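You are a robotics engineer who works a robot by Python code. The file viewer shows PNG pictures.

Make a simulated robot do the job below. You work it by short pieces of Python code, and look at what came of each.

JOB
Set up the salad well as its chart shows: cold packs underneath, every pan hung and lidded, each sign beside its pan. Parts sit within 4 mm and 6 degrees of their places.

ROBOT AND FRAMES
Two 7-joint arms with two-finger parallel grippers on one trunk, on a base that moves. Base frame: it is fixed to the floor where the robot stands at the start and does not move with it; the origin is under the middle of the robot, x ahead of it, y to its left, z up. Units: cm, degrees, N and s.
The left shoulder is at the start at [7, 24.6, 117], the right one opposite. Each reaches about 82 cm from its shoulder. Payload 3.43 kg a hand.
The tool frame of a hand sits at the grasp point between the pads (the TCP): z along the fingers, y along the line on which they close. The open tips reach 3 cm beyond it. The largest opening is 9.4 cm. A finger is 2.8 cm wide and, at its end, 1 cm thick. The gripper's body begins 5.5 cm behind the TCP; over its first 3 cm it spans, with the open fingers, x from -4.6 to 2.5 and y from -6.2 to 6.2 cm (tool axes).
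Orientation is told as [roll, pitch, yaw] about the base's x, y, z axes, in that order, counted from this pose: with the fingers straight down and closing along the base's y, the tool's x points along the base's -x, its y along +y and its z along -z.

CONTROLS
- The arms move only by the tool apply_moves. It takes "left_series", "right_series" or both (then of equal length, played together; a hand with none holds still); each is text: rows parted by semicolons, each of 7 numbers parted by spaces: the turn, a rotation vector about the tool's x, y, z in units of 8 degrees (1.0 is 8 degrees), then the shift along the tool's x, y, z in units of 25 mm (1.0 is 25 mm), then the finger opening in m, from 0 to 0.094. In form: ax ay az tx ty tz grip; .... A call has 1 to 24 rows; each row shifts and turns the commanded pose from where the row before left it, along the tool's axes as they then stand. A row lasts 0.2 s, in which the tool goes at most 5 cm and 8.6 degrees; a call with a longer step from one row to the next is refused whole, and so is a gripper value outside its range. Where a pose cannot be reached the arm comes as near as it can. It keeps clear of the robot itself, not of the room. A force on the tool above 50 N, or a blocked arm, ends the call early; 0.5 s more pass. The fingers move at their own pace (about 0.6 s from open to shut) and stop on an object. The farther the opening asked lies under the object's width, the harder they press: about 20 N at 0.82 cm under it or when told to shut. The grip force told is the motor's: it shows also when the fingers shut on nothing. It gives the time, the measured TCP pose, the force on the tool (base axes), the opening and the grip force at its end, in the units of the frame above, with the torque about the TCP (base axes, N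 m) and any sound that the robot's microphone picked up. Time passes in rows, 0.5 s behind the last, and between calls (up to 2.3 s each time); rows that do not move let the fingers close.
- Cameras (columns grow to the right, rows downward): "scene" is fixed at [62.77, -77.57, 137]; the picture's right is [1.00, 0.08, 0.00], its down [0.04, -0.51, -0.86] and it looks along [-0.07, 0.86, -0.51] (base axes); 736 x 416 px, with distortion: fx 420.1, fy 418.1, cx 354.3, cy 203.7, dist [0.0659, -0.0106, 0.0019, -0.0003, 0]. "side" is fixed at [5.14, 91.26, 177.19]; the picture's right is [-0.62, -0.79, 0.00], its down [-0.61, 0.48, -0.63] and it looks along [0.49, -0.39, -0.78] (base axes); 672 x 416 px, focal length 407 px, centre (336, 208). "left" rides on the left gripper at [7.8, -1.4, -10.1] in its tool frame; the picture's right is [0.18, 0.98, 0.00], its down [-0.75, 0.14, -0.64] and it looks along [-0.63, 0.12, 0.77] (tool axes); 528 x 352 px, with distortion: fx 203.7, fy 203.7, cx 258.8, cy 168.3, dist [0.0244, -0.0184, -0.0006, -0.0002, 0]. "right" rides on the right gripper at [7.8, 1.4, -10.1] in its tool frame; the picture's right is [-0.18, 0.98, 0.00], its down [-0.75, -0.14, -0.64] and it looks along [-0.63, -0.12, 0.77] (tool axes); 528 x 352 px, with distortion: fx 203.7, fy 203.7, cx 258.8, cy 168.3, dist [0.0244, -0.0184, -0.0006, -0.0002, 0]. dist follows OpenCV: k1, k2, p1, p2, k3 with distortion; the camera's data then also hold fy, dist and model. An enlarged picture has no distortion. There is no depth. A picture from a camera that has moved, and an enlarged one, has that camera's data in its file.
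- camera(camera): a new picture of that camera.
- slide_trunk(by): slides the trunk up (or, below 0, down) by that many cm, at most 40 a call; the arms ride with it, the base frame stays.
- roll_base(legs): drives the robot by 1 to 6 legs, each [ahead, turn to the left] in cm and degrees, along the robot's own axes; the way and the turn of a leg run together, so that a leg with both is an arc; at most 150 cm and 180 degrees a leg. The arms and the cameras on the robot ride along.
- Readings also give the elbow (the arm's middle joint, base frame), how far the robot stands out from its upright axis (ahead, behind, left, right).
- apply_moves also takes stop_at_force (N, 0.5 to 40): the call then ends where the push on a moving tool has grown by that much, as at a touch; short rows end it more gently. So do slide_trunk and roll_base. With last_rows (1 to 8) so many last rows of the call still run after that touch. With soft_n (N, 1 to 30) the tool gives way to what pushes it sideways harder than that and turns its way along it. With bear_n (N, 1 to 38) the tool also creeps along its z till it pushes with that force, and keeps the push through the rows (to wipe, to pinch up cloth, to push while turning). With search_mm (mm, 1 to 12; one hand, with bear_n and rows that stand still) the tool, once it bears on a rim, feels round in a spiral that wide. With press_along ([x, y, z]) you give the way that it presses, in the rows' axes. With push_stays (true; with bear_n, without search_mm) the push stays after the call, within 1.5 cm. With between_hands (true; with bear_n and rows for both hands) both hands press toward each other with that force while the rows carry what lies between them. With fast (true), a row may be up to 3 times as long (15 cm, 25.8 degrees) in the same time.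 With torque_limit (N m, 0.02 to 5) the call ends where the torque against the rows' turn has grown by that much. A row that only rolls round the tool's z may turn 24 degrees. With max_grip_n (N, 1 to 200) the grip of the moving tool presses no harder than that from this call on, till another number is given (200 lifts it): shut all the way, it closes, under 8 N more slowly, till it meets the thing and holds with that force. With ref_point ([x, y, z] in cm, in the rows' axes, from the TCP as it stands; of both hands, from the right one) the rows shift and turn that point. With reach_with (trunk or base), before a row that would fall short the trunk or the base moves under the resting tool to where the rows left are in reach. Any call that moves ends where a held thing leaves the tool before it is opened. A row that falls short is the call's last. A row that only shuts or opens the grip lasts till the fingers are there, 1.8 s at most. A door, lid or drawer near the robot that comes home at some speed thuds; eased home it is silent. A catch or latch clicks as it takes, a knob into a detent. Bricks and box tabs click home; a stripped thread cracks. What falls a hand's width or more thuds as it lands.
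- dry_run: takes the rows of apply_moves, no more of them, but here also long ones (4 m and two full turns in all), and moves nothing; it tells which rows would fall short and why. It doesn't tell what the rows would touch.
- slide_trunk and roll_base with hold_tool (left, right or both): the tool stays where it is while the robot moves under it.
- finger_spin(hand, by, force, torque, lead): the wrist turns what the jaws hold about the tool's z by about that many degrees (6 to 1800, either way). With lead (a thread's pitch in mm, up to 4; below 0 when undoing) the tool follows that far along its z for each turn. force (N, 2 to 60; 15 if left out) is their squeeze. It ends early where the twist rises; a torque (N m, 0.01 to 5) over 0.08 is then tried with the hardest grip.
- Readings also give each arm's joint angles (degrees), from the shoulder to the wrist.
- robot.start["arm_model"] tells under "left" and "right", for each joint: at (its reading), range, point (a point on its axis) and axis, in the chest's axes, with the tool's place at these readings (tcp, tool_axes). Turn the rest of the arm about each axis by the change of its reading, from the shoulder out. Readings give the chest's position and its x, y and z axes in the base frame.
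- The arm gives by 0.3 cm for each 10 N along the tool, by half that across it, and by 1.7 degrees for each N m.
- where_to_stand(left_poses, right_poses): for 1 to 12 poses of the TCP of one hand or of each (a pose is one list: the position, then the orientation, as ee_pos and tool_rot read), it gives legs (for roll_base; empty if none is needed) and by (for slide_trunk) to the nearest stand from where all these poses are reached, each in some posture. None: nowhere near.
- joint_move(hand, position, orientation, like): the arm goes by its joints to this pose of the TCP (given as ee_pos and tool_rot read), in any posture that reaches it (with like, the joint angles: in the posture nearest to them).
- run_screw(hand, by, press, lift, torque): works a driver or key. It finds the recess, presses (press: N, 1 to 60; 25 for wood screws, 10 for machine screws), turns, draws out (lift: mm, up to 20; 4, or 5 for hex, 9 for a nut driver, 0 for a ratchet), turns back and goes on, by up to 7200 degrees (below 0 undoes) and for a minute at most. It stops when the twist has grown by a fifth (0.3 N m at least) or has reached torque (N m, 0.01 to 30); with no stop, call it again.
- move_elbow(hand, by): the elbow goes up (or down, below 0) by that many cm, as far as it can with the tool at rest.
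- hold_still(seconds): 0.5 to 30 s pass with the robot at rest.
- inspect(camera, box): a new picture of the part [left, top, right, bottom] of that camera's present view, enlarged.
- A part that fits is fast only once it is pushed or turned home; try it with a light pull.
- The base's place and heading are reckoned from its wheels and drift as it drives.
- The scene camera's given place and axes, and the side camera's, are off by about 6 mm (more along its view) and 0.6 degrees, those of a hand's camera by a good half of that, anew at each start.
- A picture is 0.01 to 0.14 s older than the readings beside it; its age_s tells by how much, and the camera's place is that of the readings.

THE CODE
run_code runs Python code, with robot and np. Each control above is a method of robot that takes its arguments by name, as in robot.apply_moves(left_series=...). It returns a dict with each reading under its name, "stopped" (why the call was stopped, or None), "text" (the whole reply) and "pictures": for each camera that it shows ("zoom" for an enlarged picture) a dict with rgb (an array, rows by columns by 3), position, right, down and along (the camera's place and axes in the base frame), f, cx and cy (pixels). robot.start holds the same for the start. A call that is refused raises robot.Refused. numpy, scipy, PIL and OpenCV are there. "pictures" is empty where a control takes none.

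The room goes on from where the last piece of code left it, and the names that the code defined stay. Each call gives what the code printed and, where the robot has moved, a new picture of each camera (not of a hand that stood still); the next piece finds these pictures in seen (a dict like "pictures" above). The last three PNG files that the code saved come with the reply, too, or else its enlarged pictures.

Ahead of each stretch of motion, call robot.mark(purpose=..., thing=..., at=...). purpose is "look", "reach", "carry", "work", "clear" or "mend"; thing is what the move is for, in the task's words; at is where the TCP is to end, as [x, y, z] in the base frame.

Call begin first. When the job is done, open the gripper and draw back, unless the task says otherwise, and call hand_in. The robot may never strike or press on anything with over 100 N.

Request:
begin()

```text
The code runs in /workdir/runs/start0.
clock: 0.0
left_ee_pos: [44.82, 23.54, 112.51]
left_tool_rot: [0.0, -0.1, 0.1]
left_force: [-0.3, -0.1, -0.3]
left_ft_torque: [-0.03, 0.01, 0.02]
left_opening: 9.4
left_finger_force: 0.0
left_joint angles: [168.3, 22.2, 15.3, 110.9, -5.0, -77.3, 45.4]
left_elbow: [15.12, 34.74, 142.98]
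right_ee_pos: [34.54, -9.82, 115.54]
right_tool_rot: [-0.1, 0.0, -0.2]
right_force: [1.0, 0.1, -0.6]
right_ft_torque: [-0.01, -0.05, 0.02]
right_opening: 9.4
right_finger_force: 0.0
right_joint angles: [144.7, 39.7, 68.1, 121.8, 101.3, 101.2, -139.7]
right_elbow: [21.87, -41.18, 136.27]
trunk travel left (down, up): [-75.0, 9.0]
robot x, y, heading: [-0.12, -0.08, -0.2]
stands out: [50.8, 27.2, 41.8, 48.2]
chest position: [-0.0, -0.08, 116.99]
chest axes: [[1.0, 0.0, -0.0001], [0.0, 1.0, 0.0], [0.0001, 0.0, 1.0]]
at 0 s; pictures: scene, right, left, side
```

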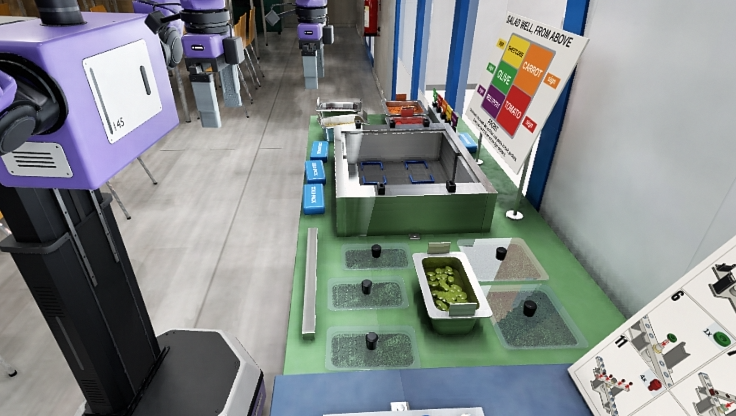

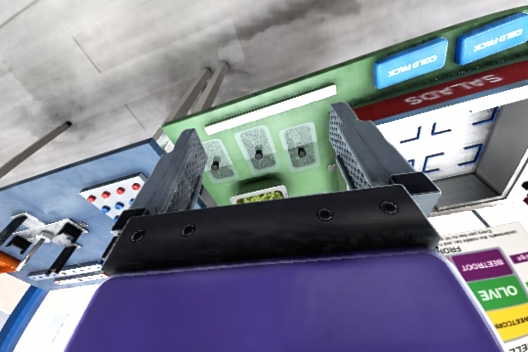

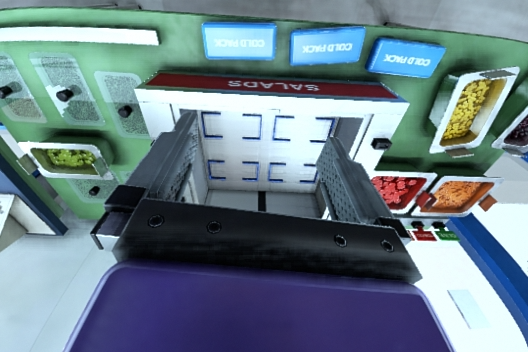

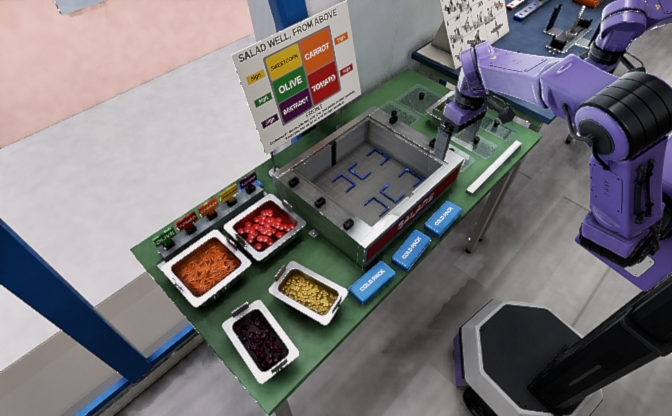

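```python
import numpy as np, cv2
from PIL import Image
print(robot.start.keys())
for k,v in robot.start['pictures'].items():
    print(k,{a:(b if a!='rgb' else b.shape) for a,b in v.items()})
print(robot.start['arm_model'])
def zoom(cam,box,name):
    r=robot.inspect(camera=cam,box=box)
    p=r['pictures']['zoom']
    Image.fromarray(p['rgb']).save(name)
    print(name,p['rgb'].shape,{a:b for a,b in p.items() if a!='rgb'})
    return p
z1=zoom('side',[225,0,375,160],'z1.png')
z2=zoom('scene',[450,0,600,180],'z2.png')
z3=zoom('side',[260,100,480,280],'z3.png')
```

```text
dict_keys(['stopped', 'text', 'clock', 'left_ee_pos', 'left_tool_rot', 'left_force', 'left_ft_torque', 'left_opening', 'left_finger_force', 'left_joint angles', 'left_elbow', 'right_ee_pos', 'right_tool_rot', 'right_force', 'right_ft_torque', 'right_opening', 'right_finger_force', 'right_joint angles', 'right_elbow', 'trunk travel left (down, up)', 'robot x, y, heading', 'stands out', 'chest position', 'chest axes', 'pictures', 'arm_model'])
scene {'position': array([ 62.77, -77.57, 137.  ]), 'right': array([0.9964, 0.0844, 0.    ]), 'down': array([ 0.0429, -0.507 , -0.8609]), 'along': array([-0.0727,  0.8578, -0.5088]), 'f': 420.1, 'cx': 354.3, 'cy': 203.7, 'fy': 418.1, 'dist': array([ 0.0659, -0.0106,  0.0019, -0.0003,  0.    ]), 'model': 'radial', 'age_s': 0.103, 'rgb': (416, 736, 3)}
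right {'position': array([ 26.63,  -8.52, 125.59]), 'right': array([1.866e-01, 9.824e-01, 5.000e-04]), 'down': array([ 0.7525, -0.1432,  0.6428]), 'along': array([ 0.6316, -0.1196, -0.766 ]), 'f': 203.7, 'cx': 258.8, 'cy': 168.3, 'fy': 203.7, 'dist': array([ 0.0244, -0.0184, -0.0006, -0.0002,  0.    ]), 'model': 'radial', 'age_s': 0.026, 'rgb': (352, 528, 3)}
left {'position': array([ 37.1 ,  21.95, 122.7 ]), 'right': array([-1.838e-01,  9.829e-01,  3.000e-04]), 'down': array([0.7536, 0.1407, 0.6421]), 'along': array([ 0.6311,  0.1183, -0.7666]), 'f': 203.7, 'cx': 258.8, 'cy': 168.3, 'fy': 203.7, 'dist': array([ 0.0244, -0.0184, -0.0006, -0.0002,  0.    ]), 'model': 'radial', 'age_s': 0.03, 'rgb': (352, 528, 3)}
side {'position': array([  5.14,  91.26, 177.19]), 'right': array([-0.6189, -0.7854,  0.    ]), 'down': array([-0.6117,  0.482 , -0.6273]), 'along': array([ 0.4927, -0.3882, -0.7788]), 'f': 406.8, 'cx': 336.0, 'cy': 208.0, 'age_s': 0.07, 'rgb': (416, 672, 3)}
{'left': {'at': [168.34, 22.17, 15.34, 110.87, -5.0, -77.32, 45.41], 'range': [[-66.0, 170.0], [-23.0, 147.0], [-147.0, 147.0], [2.0, 144.0], [-164.0, 164.0], [-164.0, 164.0], [-172.0, 172.0]], 'point': [[6.99, 17.7, 0.01], [6.99, 24.63, 0.01], [8.61, 27.9, 7.89], [15.26, 34.82, 25.98], [25.73, 31.72, 23.97], [44.72, 23.46, 14.56], [44.73, 23.46, 9.06]], 'axis': [[0.0, -1.0, 0.0], [-0.9794, 0.0, 0.2019], [-0.187, -0.3774, -0.907], [0.1856, 0.8931, -0.4098], [-0.8348, 0.3633, 0.4137], [-0.6168, -0.6087, 0.4991], [-0.0014, -0.0004, 1.0]], 'slides': [False, False, False, False, False, False, False], 'tcp': [44.75, 23.47, -4.44], 'tool_axes': [[-1.0, -0.001, -0.0014], [-0.001, 1.0, 0.0004], [0.0014, 0.0004, -1.0]]}, 'right': {'at': [144.65, 39.65, 68.12, 121.8, 101.34, 101.21, -139.7], 'range': [[-66.0, 170.0],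 [-23.0, 147.0], [-147.0, 147.0], [2.0, 144.0], [-164.0, 164.0], [-164.0, 164.0], [-172.0, 172.0]], 'point': [[6.99, -17.71, 0.01], [6.99, -24.63, 0.01], [10.86, -30.17, 5.46], [21.8, -40.99, 18.98], [27.3, -31.38, 19.88], [34.46, -9.92, 17.52], [34.47, -9.92, 12.02]], 'axis': [[0.0, -1.0, 0.0], [0.8157, 0.0, -0.5784], [0.4453, -0.6382, 0.628], [-0.6194, 0.287, 0.7308], [0.3149, 0.9435, -0.1036], [-0.5586, 0.6617, -0.5002], [0.0007, 0.0006, -1.0]], 'slides': [False, False, False, False, False, False, False], 'tcp': [34.48, -9.91, -1.48], 'tool_axes': [[-1.0, 0.0016, -0.0007], [0.0016, 1.0, 0.0006], [0.0007, 0.0006, -1.0]]}}
z1.png (416, 672, 3) {'position': array([  5.14,  91.26, 177.19]), 'right': array([-0.6189, -0.7854,  0.    ]), 'down': array([-0.6117,  0.482 , -0.6273]), 'along': array([ 0.4927, -0.3882, -0.7788]), 'f': 1057.6, 'cx': 429.6, 'cy': 540.8, 'age_s': 0.07}
z2.png (416, 736, 3) {'position': array([ 62.77, -77.57, 137.  ]), 'right': array([0.9964, 0.0844, 0.    ]), 'down': array([ 0.0429, -0.507 , -0.8609]), 'along': array([-0.0727,  0.8578, -0.5088]), 'f': 981.0, 'cx': -23.5, 'cy': 471.1, 'age_s': 0.103}
z3.png (416, 672, 3) {'position': array([  5.14,  91.26, 177.19]), 'right': array([-0.6189, -0.7854,  0.    ]), 'down': array([-0.6117,  0.482 , -0.6273]), 'along': array([ 0.4927, -0.3882, -0.7788]), 'f': 940.1, 'cx': 257.4, 'cy': 249.6, 'age_s': 0.07}
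at 0 s; pictures: z1.png, z2.png, z3.png
```

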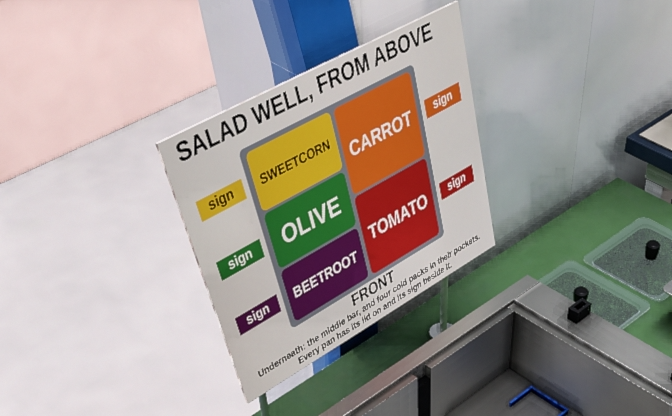

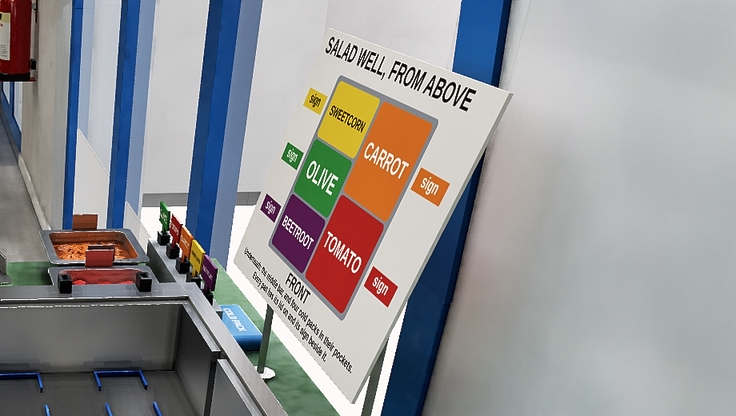

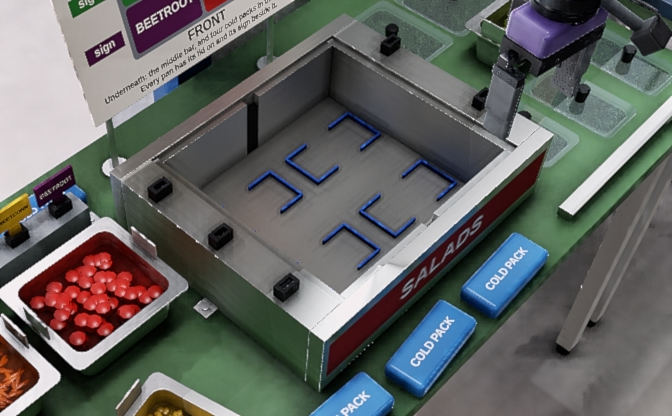

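```python
z4=zoom('side',[140,165,310,300],'z4.png')
z5=zoom('side',[205,250,375,390],'z5.png')
z6=zoom('scene',[290,210,600,385],'z6.png')
```

```text
z4.png (416, 672, 3) {'position': array([  5.14,  91.26, 177.19]), 'right': array([-0.6189, -0.7854,  0.    ]), 'down': array([-0.6117,  0.482 , -0.6273]), 'along': array([ 0.4927, -0.3882, -0.7788]), 'f': 1253.4, 'cx': 678.0, 'cy': 132.5, 'age_s': 0.07}
z5.png (416, 672, 3) {'position': array([  5.14,  91.26, 177.19]), 'right': array([-0.6189, -0.7854,  0.    ]), 'down': array([-0.6117,  0.482 , -0.6273]), 'along': array([ 0.4927, -0.3882, -0.7788]), 'f': 1208.6, 'cx': 472.7, 'cy': -124.8, 'age_s': 0.07}
z6.png (416, 736, 3) {'position': array([ 62.77, -77.57, 137.  ]), 'right': array([0.9964, 0.0844, 0.    ]), 'down': array([ 0.0429, -0.507 , -0.8609]), 'along': array([-0.0727,  0.8578, -0.5088]), 'f': 1007.6, 'cx': 156.0, 'cy': -14.3, 'age_s': 0.103}
at 0 s; pictures: z4.png, z5.png, z6.png
```

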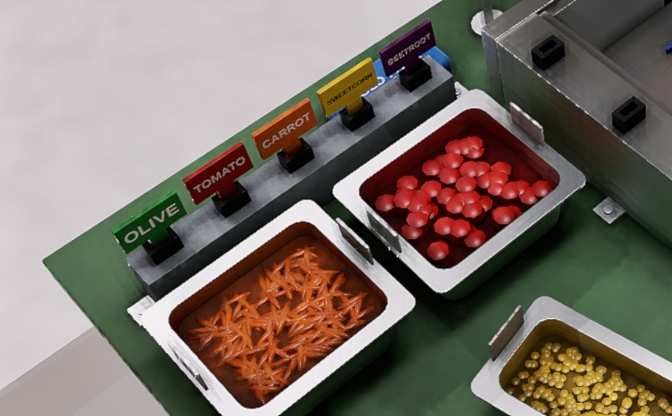

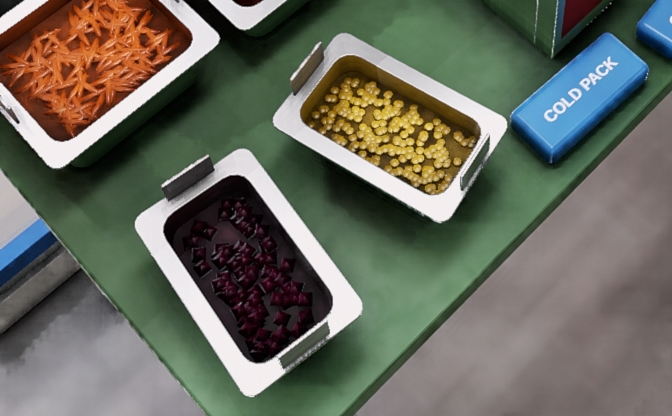

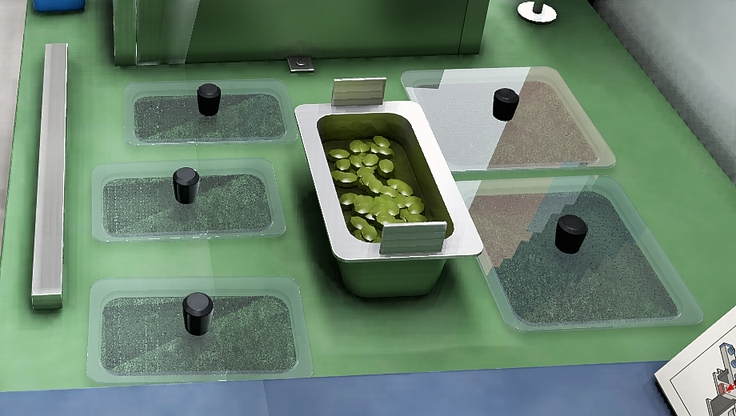

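```python
z7=zoom('scene',[320,115,510,240],'z7.png')
z8=zoom('scene',[300,80,490,160],'z8.png')
z9=zoom('side',[370,70,540,200],'z9.png')
```

```text
z7.png (416, 736, 3) {'position': array([ 62.77, -77.57, 137.  ]), 'right': array([0.9964, 0.0844, 0.    ]), 'down': array([ 0.0429, -0.507 , -0.8609]), 'along': array([-0.0727,  0.8578, -0.5088]), 'f': 1394.0, 'cx': 168.6, 'cy': 295.0, 'age_s': 0.103}
z8.png (416, 736, 3) {'position': array([ 62.77, -77.57, 137.  ]), 'right': array([0.9964, 0.0844, 0.    ]), 'down': array([ 0.0429, -0.507 , -0.8609]), 'along': array([-0.0727,  0.8578, -0.5088]), 'f': 1635.4, 'cx': 211.0, 'cy': 533.8, 'age_s': 0.103}
z9.png (416, 672, 3) {'position': array([  5.14,  91.26, 177.19]), 'right': array([-0.6189, -0.7854,  0.    ]), 'down': array([-0.6117,  0.482 , -0.6273]), 'along': array([ 0.4927, -0.3882, -0.7788]), 'f': 1301.6, 'cx': -44.8, 'cy': 441.6, 'age_s': 0.07}
at 0 s; pictures: z7.png, z8.png, z9.png
```

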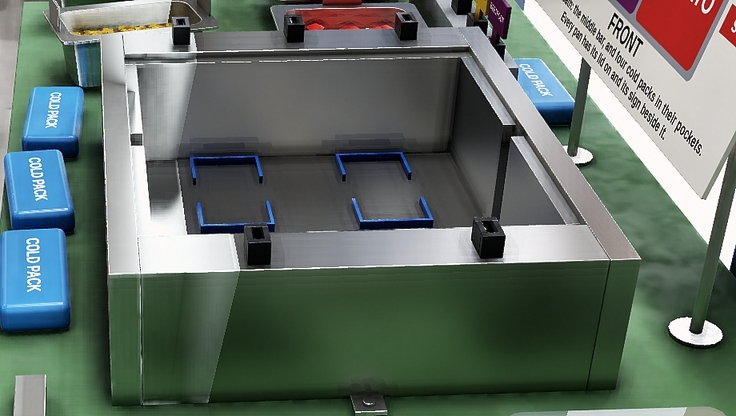

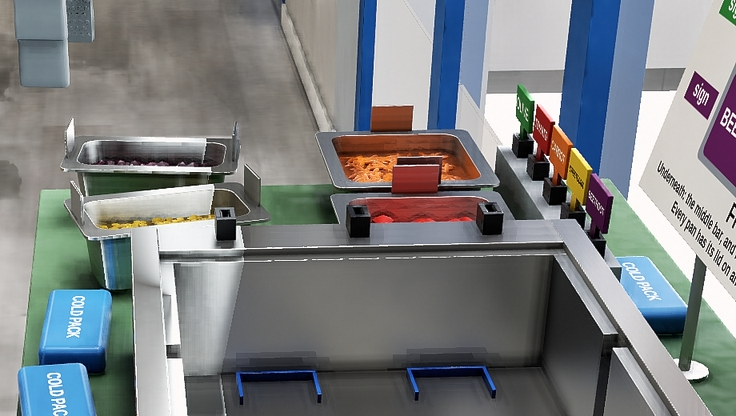

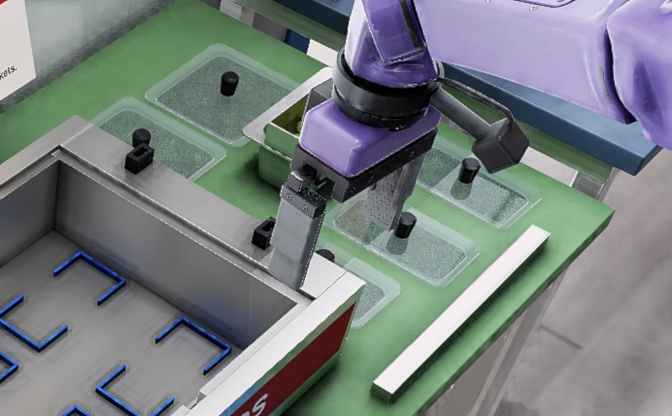

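```python
from scipy.spatial.transform import Rotation as Rot
from scipy.optimize import least_squares
np.set_printoptions(precision=2,suppress=True,linewidth=160)
def camR(p): return np.array([p['right'],p['down'],p['along']],float)
def ray(p,uv):
    u,v=uv
    fy=p.get('fy',p['f'])
    if 'dist' in p and p['dist'] is not None:
        K=np.array([[p['f'],0,p['cx']],[0,fy,p['cy']],[0,0,1]])
        x,y=cv2.undistortPoints(np.array([[[u,v]]],float),K,np.array(p['dist'],float))[0,0]
    else:
        x,y=(u-p['cx'])/p['f'],(v-p['cy'])/fy
    d=camR(p).T@np.array([x,y,1.]); return np.array(p['position'],float),d/np.linalg.norm(d)
def proj(p,X):
    X=np.atleast_2d(np.array(X,float)); c=(X-p['position'])@camR(p).T
    x,y=c[:,0]/c[:,2],c[:,1]/c[:,2]
    if 'dist' in p and p['dist'] is not None:
        k1,k2,p1,p2,k3=p['dist']; r2=x*x+y*y; s=1+k1*r2+k2*r2**2+k3*r2**3
        x,y=x*s+2*p1*x*y+p2*(r2+2*x*x), y*s+p1*(r2+2*y*y)+2*p2*x*y
    return np.stack([x*p['f']+p['cx'],y*p.get('fy',p['f'])+p['cy']],1)
def onz(p,uv,z):
    o,d=ray(p,uv); return o+d*(z-o[2])/d[2]
def tri(*obs):
    A=np.zeros((3,3));b=np.zeros(3);rs=[]
    for p,uv in obs:
        o,d=ray(p,uv);M=np.eye(3)-np.outer(d,d);A+=M;b+=M@o;rs.append((o,M))
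    X=np.linalg.solve(A,b)
    return X,[round(float(np.linalg.norm(M@(X-o))),2) for o,M in rs]
print('bar far-left top',tri((z6,(45,44)),(z9,(372,381))))
print('bar near top',tri((z6,(32,294)),(z9,(550,235))))
print('lid knob1',tri((z6,(198,301)),(z9,(470,163))))
print('lid knob2',tri((z6,(186,173)),(z9,(408,217))))
print('lid knob big near',tri((z6,(572,222)),(z9,(230,76))))
print('lid knob big far',tri((z6,(507,94)),(z9,(141,134))))
print('well corner right back',tri((z7,(640,260)),(z9,(76,115))))
print('well corner right front',tri((z7,(108,274)),(z9,(365,282))))
print('well corner left front',tri((z7,(101,33)),(z3,(324,342))))
print('well corner left back',tri((z7,(478,27)),(z3,(111,172))))
print('socket R back',tri((z7,(488,227)),(z9,(139,152))))
print('socket L front',tri((z7,(181,21)),(z3,(286,283))))
print('socket L mid',tri((z7,(294,19)),(z3,(220,232))))
print('socket L back',tri((z7,(406,17)),(z3,(159,185))))
print('table far left corner',tri((z8,(41,190)),(z5,(258,470))))
```

```text
bar far-left top (array([45.62,  5.73, 80.59]), [1.14, 1.14])
bar near top (array([ 49.19, -26.54,  80.02]), [0.14, 0.14])
lid knob1 (array([ 61.41, -27.63,  81.64]), [0.1, 0.1])
lid knob2 (array([ 59.73, -14.55,  81.9 ]), [0.16, 0.16])
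lid knob big near (array([ 89.65, -17.74,  81.96]), [0.11, 0.11])
lid knob big far (array([88.16, -1.52, 82.  ]), [0.12, 0.12])
well corner right back (array([88.11,  9.35, 89.81]), [0.13, 0.13])
well corner right front (array([51.63,  4.66, 89.68]), [0.01, 0.01])
well corner left front (array([45.37, 50.25, 90.26]), [0.02, 0.02])
well corner left back (array([81.73, 54.71, 90.3 ]), [0.11, 0.11])
socket R back (array([77.66, 10.07, 91.61]), [0.03, 0.03])
socket L front (array([53.2 , 49.28, 92.04]), [0.0, 0.0])
socket L mid (array([63.86, 50.64, 92.06]), [0.03, 0.03])
socket L back (array([74.52, 52.03, 92.09]), [0.03, 0.03])
table far left corner (array([31.2 , 89.99, 79.85]), [0.94, 0.94])
at 0 s; pictures: none, as the robot has not moved
```

```python
zl1=zoom('left',[170,85,370,218],'z1.png')
zl2=zoom('left',[190,0,460,110],'z2.png')
zr1=zoom('right',[160,70,360,203],'z3.png')
```

```text
z1.png (354, 528, 3) {'position': array([ 37.1 ,  21.95, 122.7 ]), 'right': array([-0.18,  0.98,  0.  ]), 'down': array([0.75, 0.14, 0.64]), 'along': array([ 0.63,  0.12, -0.77]), 'f': 540.3, 'cx': 234.4, 'cy': 221.2, 'age_s': 0.03}
z2.png (354, 528, 3) {'position': array([ 37.1 ,  21.95, 122.7 ]), 'right': array([-0.18,  0.98,  0.  ]), 'down': array([0.75, 0.14, 0.64]), 'along': array([ 0.63,  0.12, -0.77]), 'f': 395.4, 'cx': 132.8, 'cy': 398.1, 'age_s': 0.03}
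z3.png (354, 528, 3) {'position': array([ 26.63,  -8.52, 125.59]), 'right': array([0.19, 0.98, 0.  ]), 'down': array([ 0.75, -0.14,  0.64]), 'along': array([ 0.63, -0.12, -0.77]), 'f': 540.6, 'cx': 260.7, 'cy': 260.7, 'age_s': 0.026}
at 0 s; pictures: z1.png, z2.png, z3.png
```

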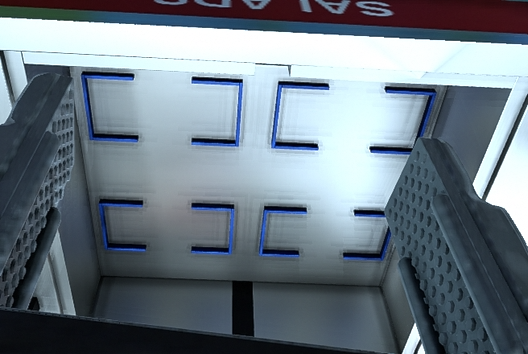

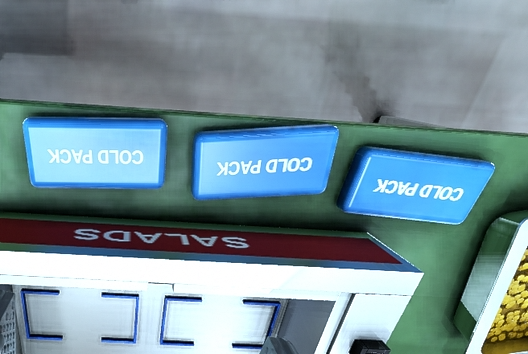

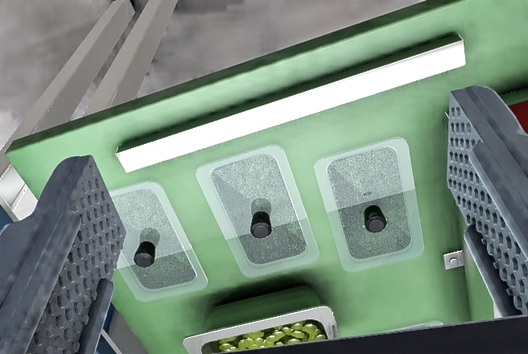

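```python
import time
SIZE={'scene':(736,416),'side':(672,416),'left':(528,352),'right':(528,352)}
def mosaic(cam,box=None,s=4):
    W,H=SIZE[cam]
    if box is None: box=[0,0,W,H]
    tw,th=W/s,H/s
    nx=max(1,int(np.ceil((box[2]-box[0]-tw)/(tw*0.92)))+1); ny=max(1,int(np.ceil((box[3]-box[1]-th)/(th*0.9)))+1)
    xs=np.linspace(box[0],max(box[0],box[2]-tw),nx); ys=np.linspace(box[1],max(box[1],box[3]-th),ny)
    tiles=[]
    for y in ys:
        for x in xs:
            x=min(x,W-tw); y=min(y,H-th)
            tiles.append(robot.inspect(camera=cam,box=[int(x),int(y),int(x+tw),int(y+th)])['pictures']['zoom'])
    f=float(np.median([t['f'] for t in tiles]))
    x0=min(-t['cx']/t['f'] for t in tiles); x1=max((t['rgb'].shape[1]-t['cx'])/t['f'] for t in tiles)
    y0=min(-t['cy']/t['f'] for t in tiles); y1=max((t['rgb'].shape[0]-t['cy'])/t['f'] for t in tiles)
    cx,cy=-x0*f,-y0*f; w,h=int((x1-x0)*f),int((y1-y0)*f)
    acc=np.zeros((h,w,3),np.float32); ws=np.zeros((h,w),np.float32)
    for t in tiles:
        k=f/t['f']; M=np.array([[k,0,cx-k*t['cx']],[0,k,cy-k*t['cy']]])
        hh,ww=t['rgb'].shape[:2]
        wy=np.minimum(np.arange(hh),np.arange(hh)[::-1]); wx=np.minimum(np.arange(ww),np.arange(ww)[::-1])
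        wt=(np.minimum(np.minimum.outer(wy,wx),20).astype(np.float32))**2
        a=cv2.warpAffine(t['rgb'].astype(np.float32),M,(w,h),flags=cv2.INTER_CUBIC); b=cv2.warpAffine(wt,M,(w,h))
        acc+=a*b[...,None]; ws+=b
    img=np.clip(acc/np.maximum(ws,1e-6)[...,None],0,255).astype(np.uint8)
    t=tiles[0]
    return dict(rgb=img,position=np.array(t['position']),right=np.array(t['right']),down=np.array(t['down']),along=np.array(t['along']),f=f,cx=cx,cy=cy,cam=cam)
t0=time.time()
Msc=mosaic('scene',[170,0,610,400],5); print(time.time()-t0,Msc['rgb'].shape)
Msd=mosaic('side',[120,50,550,416],5); print(time.time()-t0,Msd['rgb'].shape)
Ml0=mosaic('left',[0,0,528,260],4); print(time.time()-t0,Ml0['rgb'].shape)
Mr0=mosaic('right',[130,10,528,240],4); print(time.time()-t0,Mr0['rgb'].shape)
cv2.imwrite('Msc.jpg',Msc['rgb'][...,::-1]);cv2.imwrite('Msd.jpg',Msd['rgb'][...,::-1]);cv2.imwrite('Ml0.jpg',Ml0['rgb'][...,::-1]);cv2.imwrite('Mr0.jpg',Mr0['rgb'][...,::-1])
import os; print(os.getcwd())
```

```text
32.055909633636475 (1986, 2180, 3)
50.188180446624756 (1835, 2161, 3)
68.23323035240173 (1124, 2276, 3)
77.49628257751465 (990, 1675, 3)
/workdir/runs/start0
at 0 s; pictures: 087_zoom.png, 088_zoom.png, 089_zoom.png
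```

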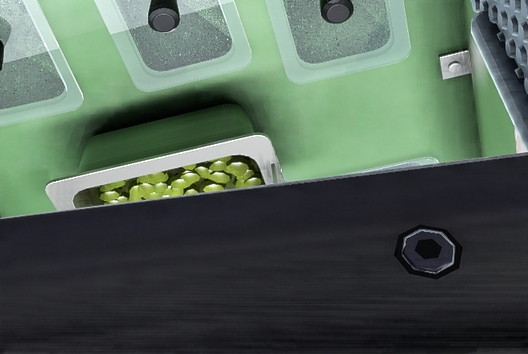

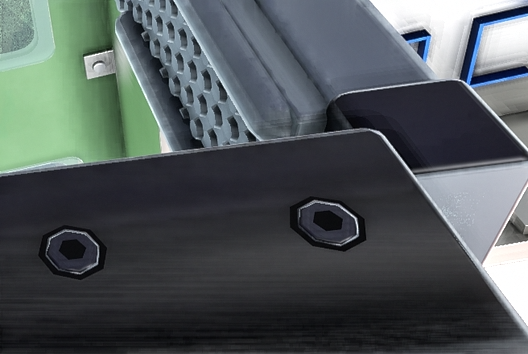

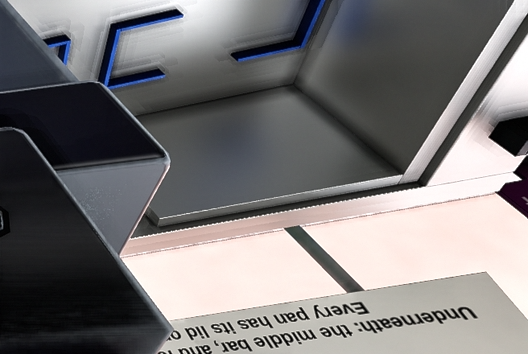

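```python
def crop(p,box,name,k=1.0,step=100,pts=None,lines=None,gamma=1.0):
    x0,y0,x1,y1=[int(v) for v in box]
    M=np.array([[k,0,-k*x0],[0,k,-k*y0]],float)
    im=cv2.warpAffine(p['rgb'],M,(int((x1-x0)*k),int((y1-y0)*k)),flags=cv2.INTER_CUBIC if k>=1 else cv2.INTER_AREA)
    if gamma!=1: im=(255*(im/255.)**gamma).astype(np.uint8)
    im=np.ascontiguousarray(im)
    if step:
        for x in range((x0//step+1)*step,x1,step):
            X=int((x-x0)*k); cv2.line(im,(X,0),(X,8),(255,255,0),1); cv2.putText(im,str(x),(X+2,18),0,0.4,(255,255,0),1)
        for y in range((y0//step+1)*step,y1,step):
            Y=int((y-y0)*k); cv2.line(im,(0,Y),(8,Y),(255,255,0),1); cv2.putText(im,str(y),(10,Y+4),0,0.4,(255,255,0),1)
    if lines is not None:
        for L in lines:
            uv=(proj(p,L)-[x0,y0])*k
            cv2.polylines(im,[np.round(uv*16).astype(np.int32)],False,(255,0,255),1,cv2.LINE_AA,4)
    if pts is not None:
        for q in (proj(p,pts)-[x0,y0])*k:
            cv2.drawMarker(im,(int(round(q[0])),int(round(q[1]))),(255,0,0),cv2.MARKER_CROSS,9,1)
    Image.fromarray(im).save(name)
crop(Msc,[600,400,1800,1250],'a.png',1)
crop(Msd,[650,200,1850,1150],'b.png',1)
crop(Ml0,[500,50,1900,950],'c.png',1)
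```

```text
at 0 s; pictures: a.png, b.png, c.png
```

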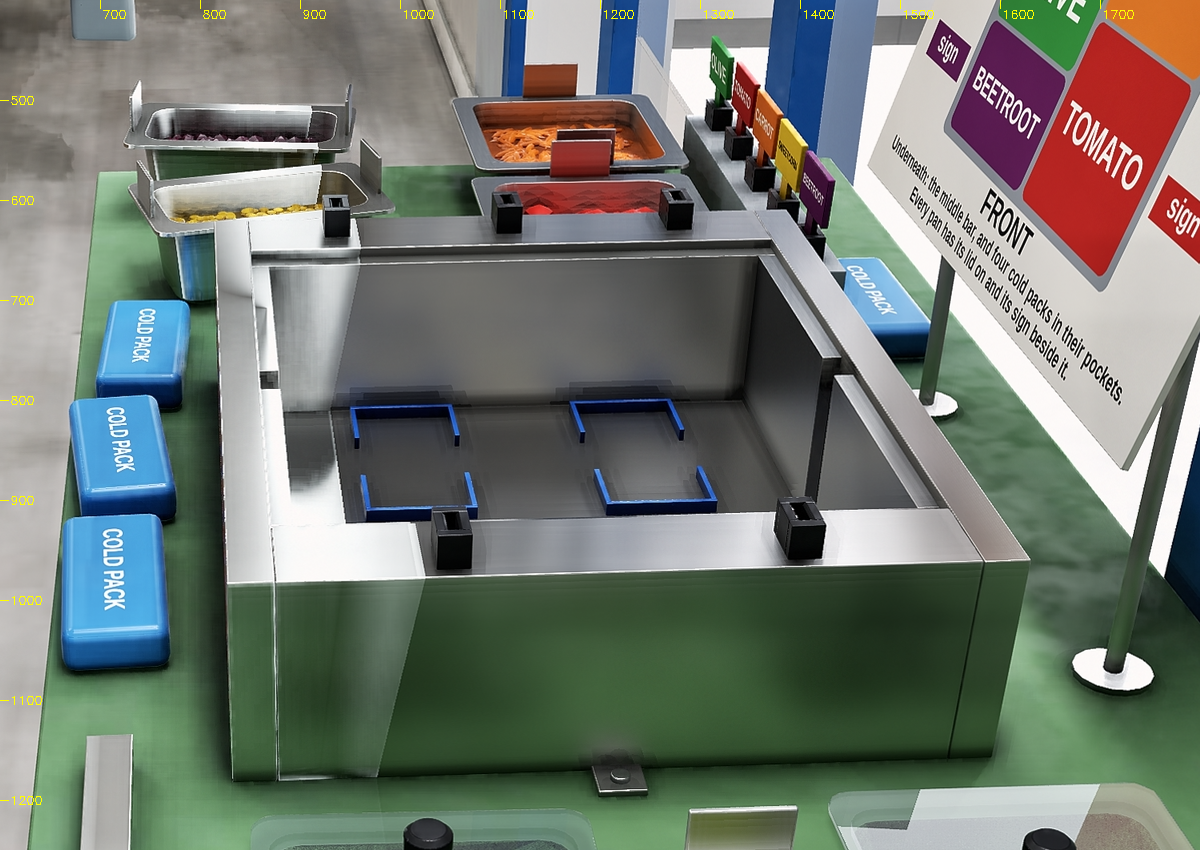

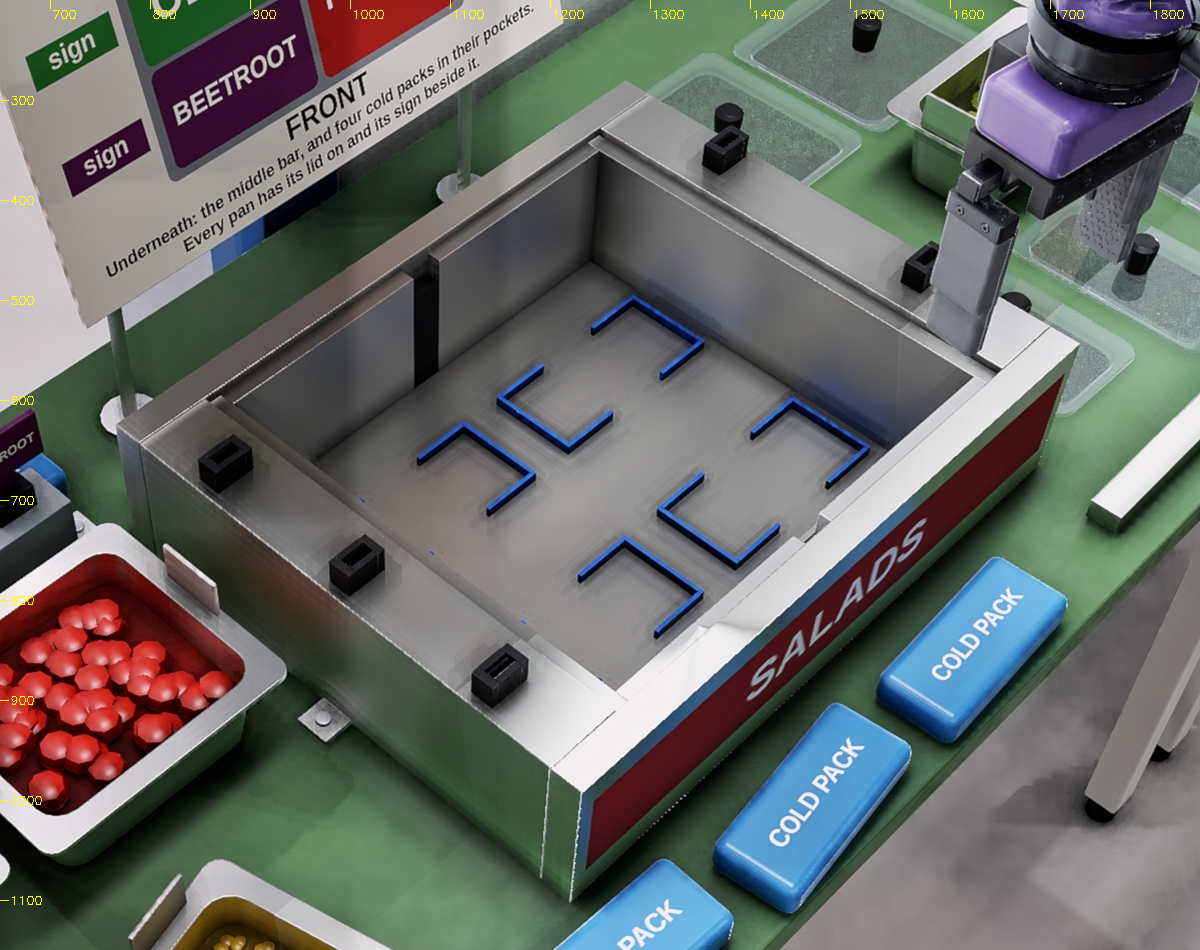

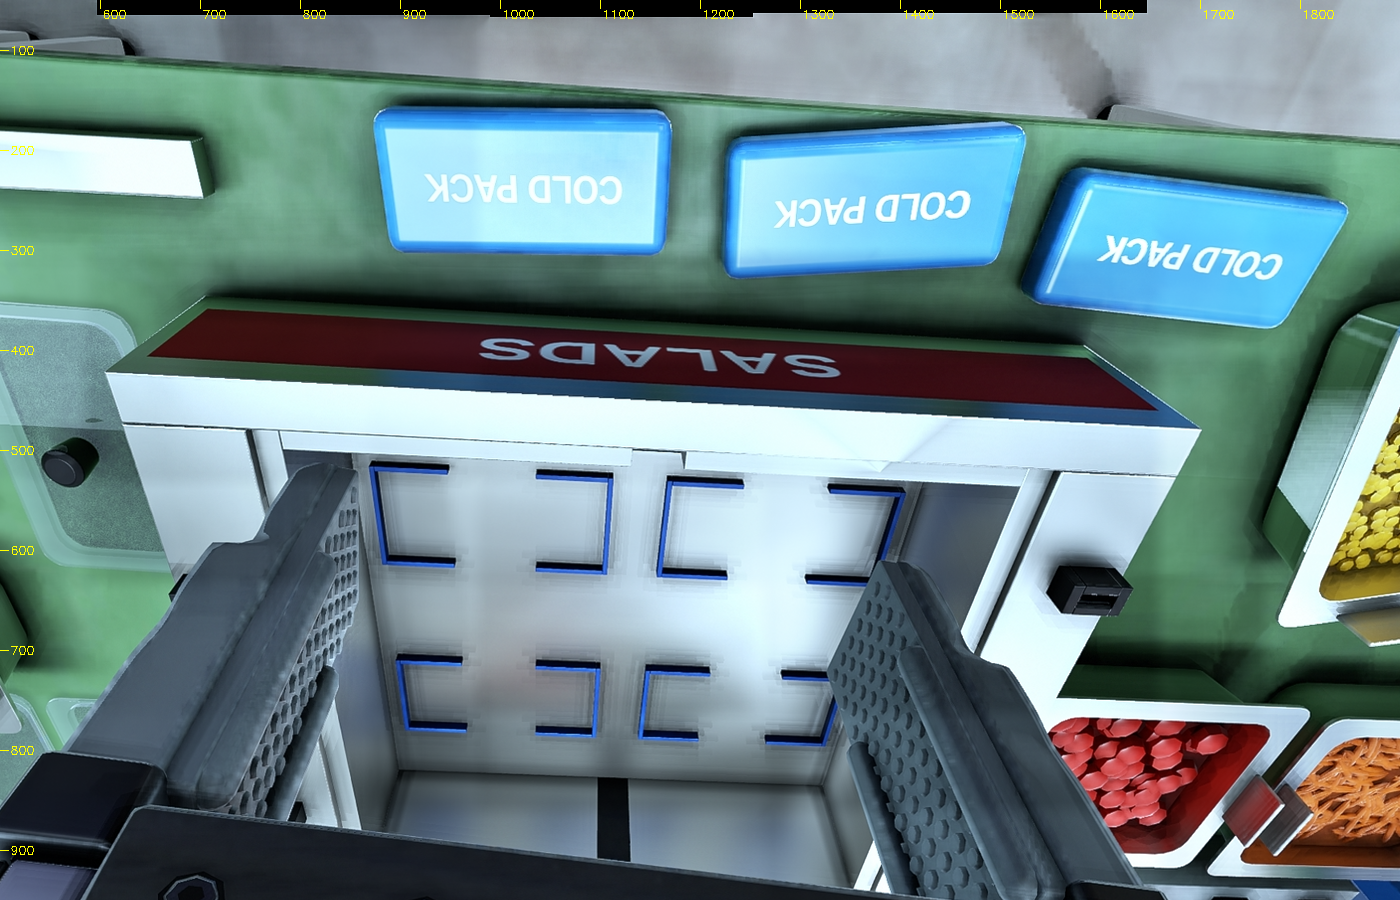

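```python
def Rtool(rpy):
    R0=np.diag([-1.,1,-1])
    return Rot.from_euler('xyz',rpy,degrees=True).as_matrix()@R0
S=robot.start
def fingerlines(pos,R,op):
    Ls=[]
    for s in (1,-1):
        P=[[-1.4,s*op/2,3],[1.4,s*op/2,3],[1.4,s*(op/2+1),3],[-1.4,s*(op/2+1),3],[-1.4,s*op/2,3]]
        Ls.append(np.array(P)@R.T+pos)
        Ls.append(np.array([[1.4,s*op/2,3],[1.4,s*op/2,-3]])@R.T+pos)
        Ls.append(np.array([[-1.4,s*op/2,3],[-1.4,s*op/2,-3]])@R.T+pos)
    return Ls
FL=fingerlines(np.array(S['left_ee_pos']),Rtool(S['left_tool_rot']),9.4)+fingerlines(np.array(S['right_ee_pos']),Rtool(S['right_tool_rot']),9.4)
crop(Msc,[0,0,900,700],'a.png',1.4,lines=FL)
crop(Msd,[1500,100,2000,620],'b.png',2,lines=FL)
crop(Ml0,[500,400,1750,1100],'c.png',1,lines=FL)
print(S['left_ee_pos'],S['left_tool_rot'],Ml0['position'],repr(Ml0['right']))
```

```text
[44.82, 23.54, 112.51] [0.0, -0.1, 0.1] [ 37.1   21.95 122.7 ] array([-0.18,  0.98,  0.  ])
at 0 s; pictures: a.png, b.png, c.png
```

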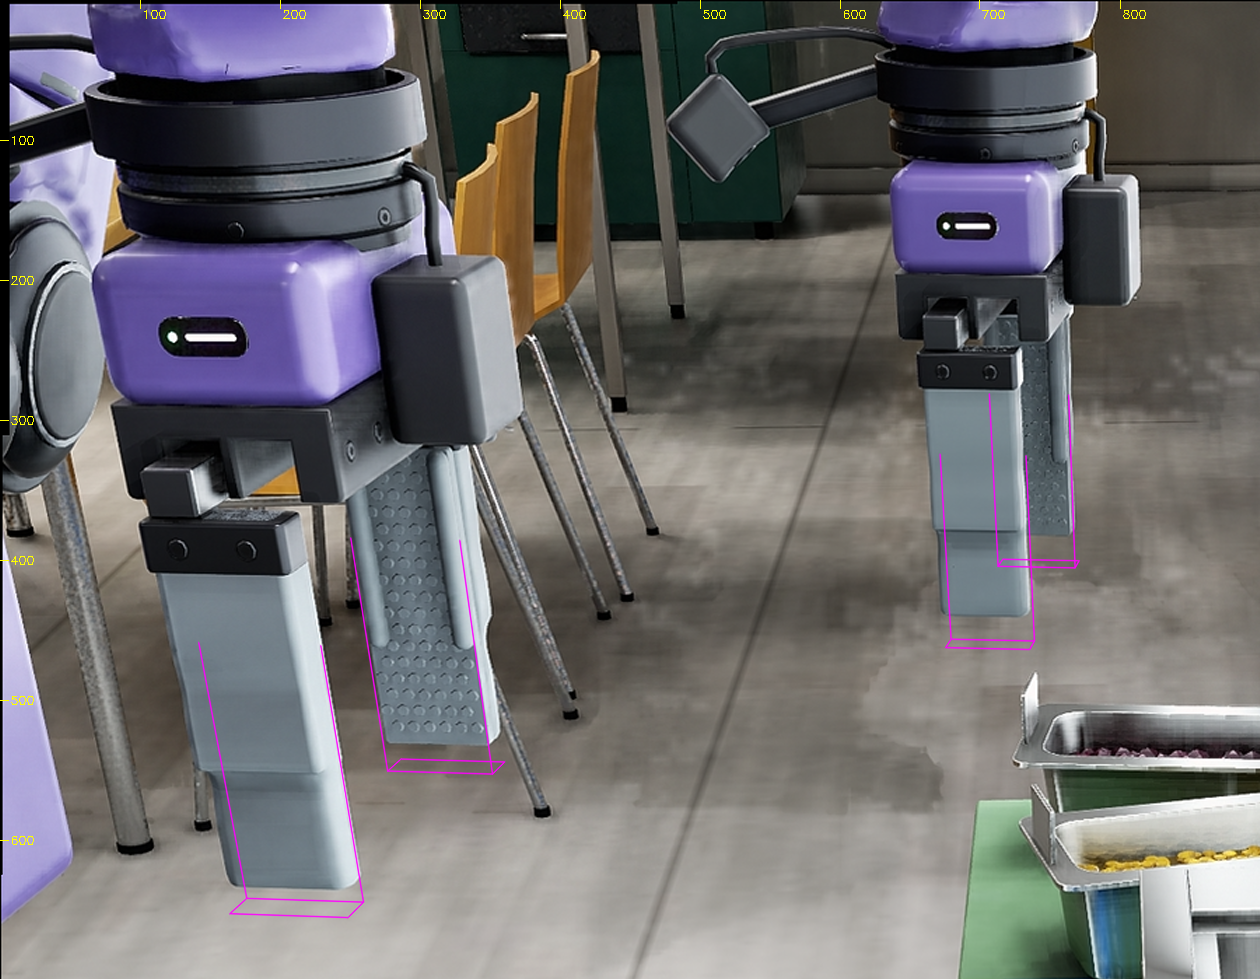

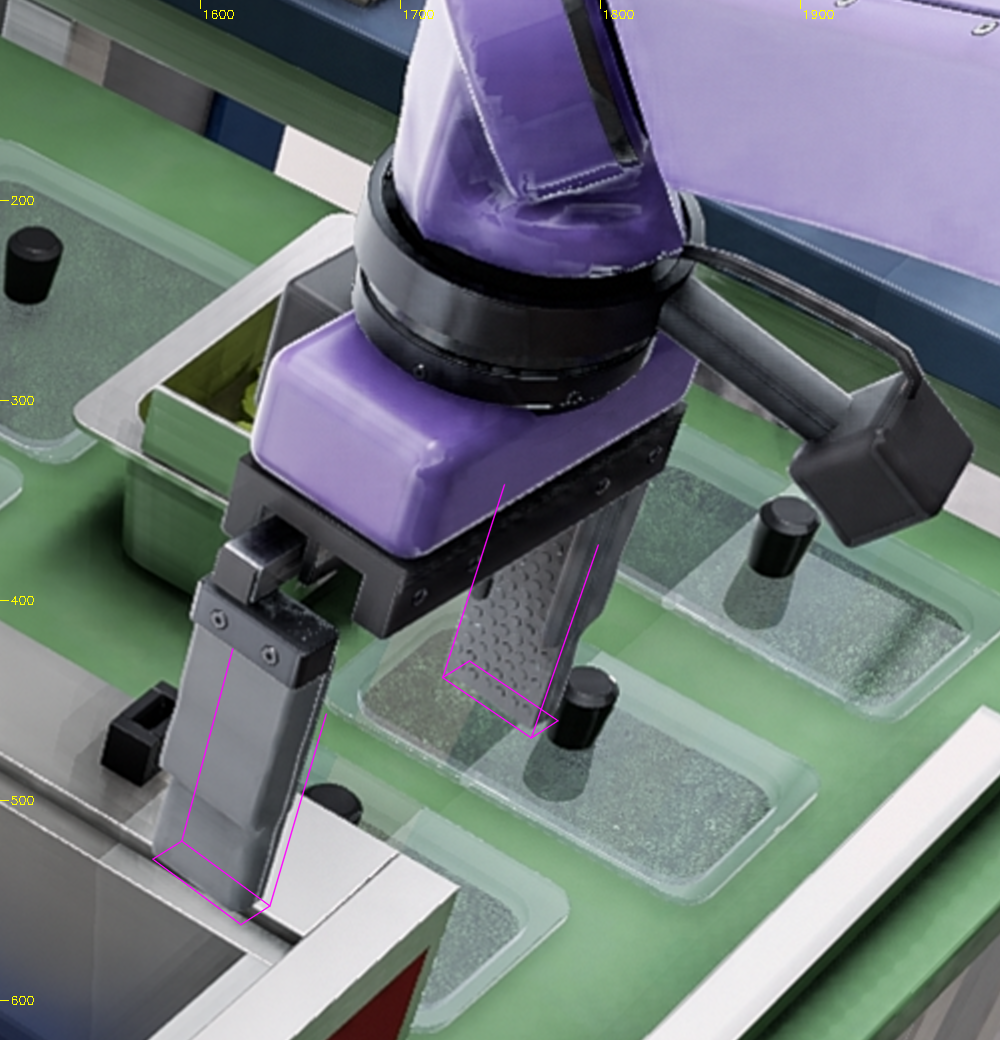

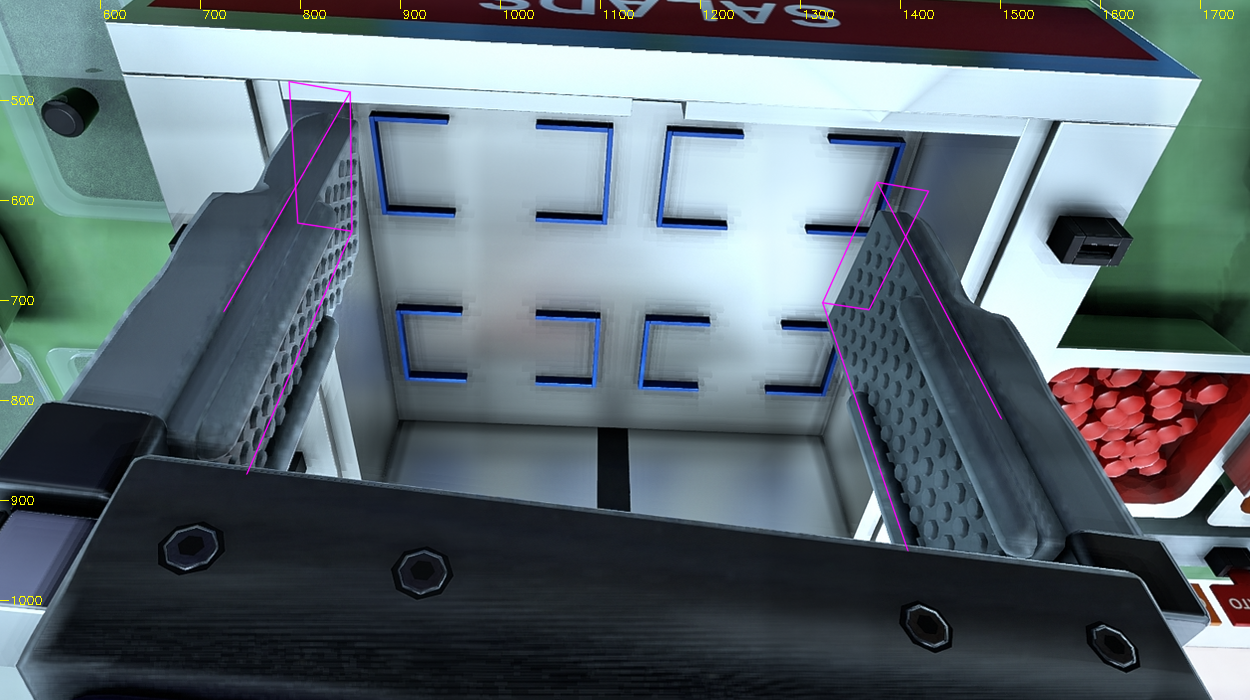

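```python
crop(Mr0,[0,0,1675,990],'a.png',0.9)
crop(Msc,[600,1100,2180,1986],'b.png',0.95)
crop(Msd,[0,500,1300,1835],'c.png',0.95)
```

```text
at 0 s; pictures: a.png, b.png, c.png
```

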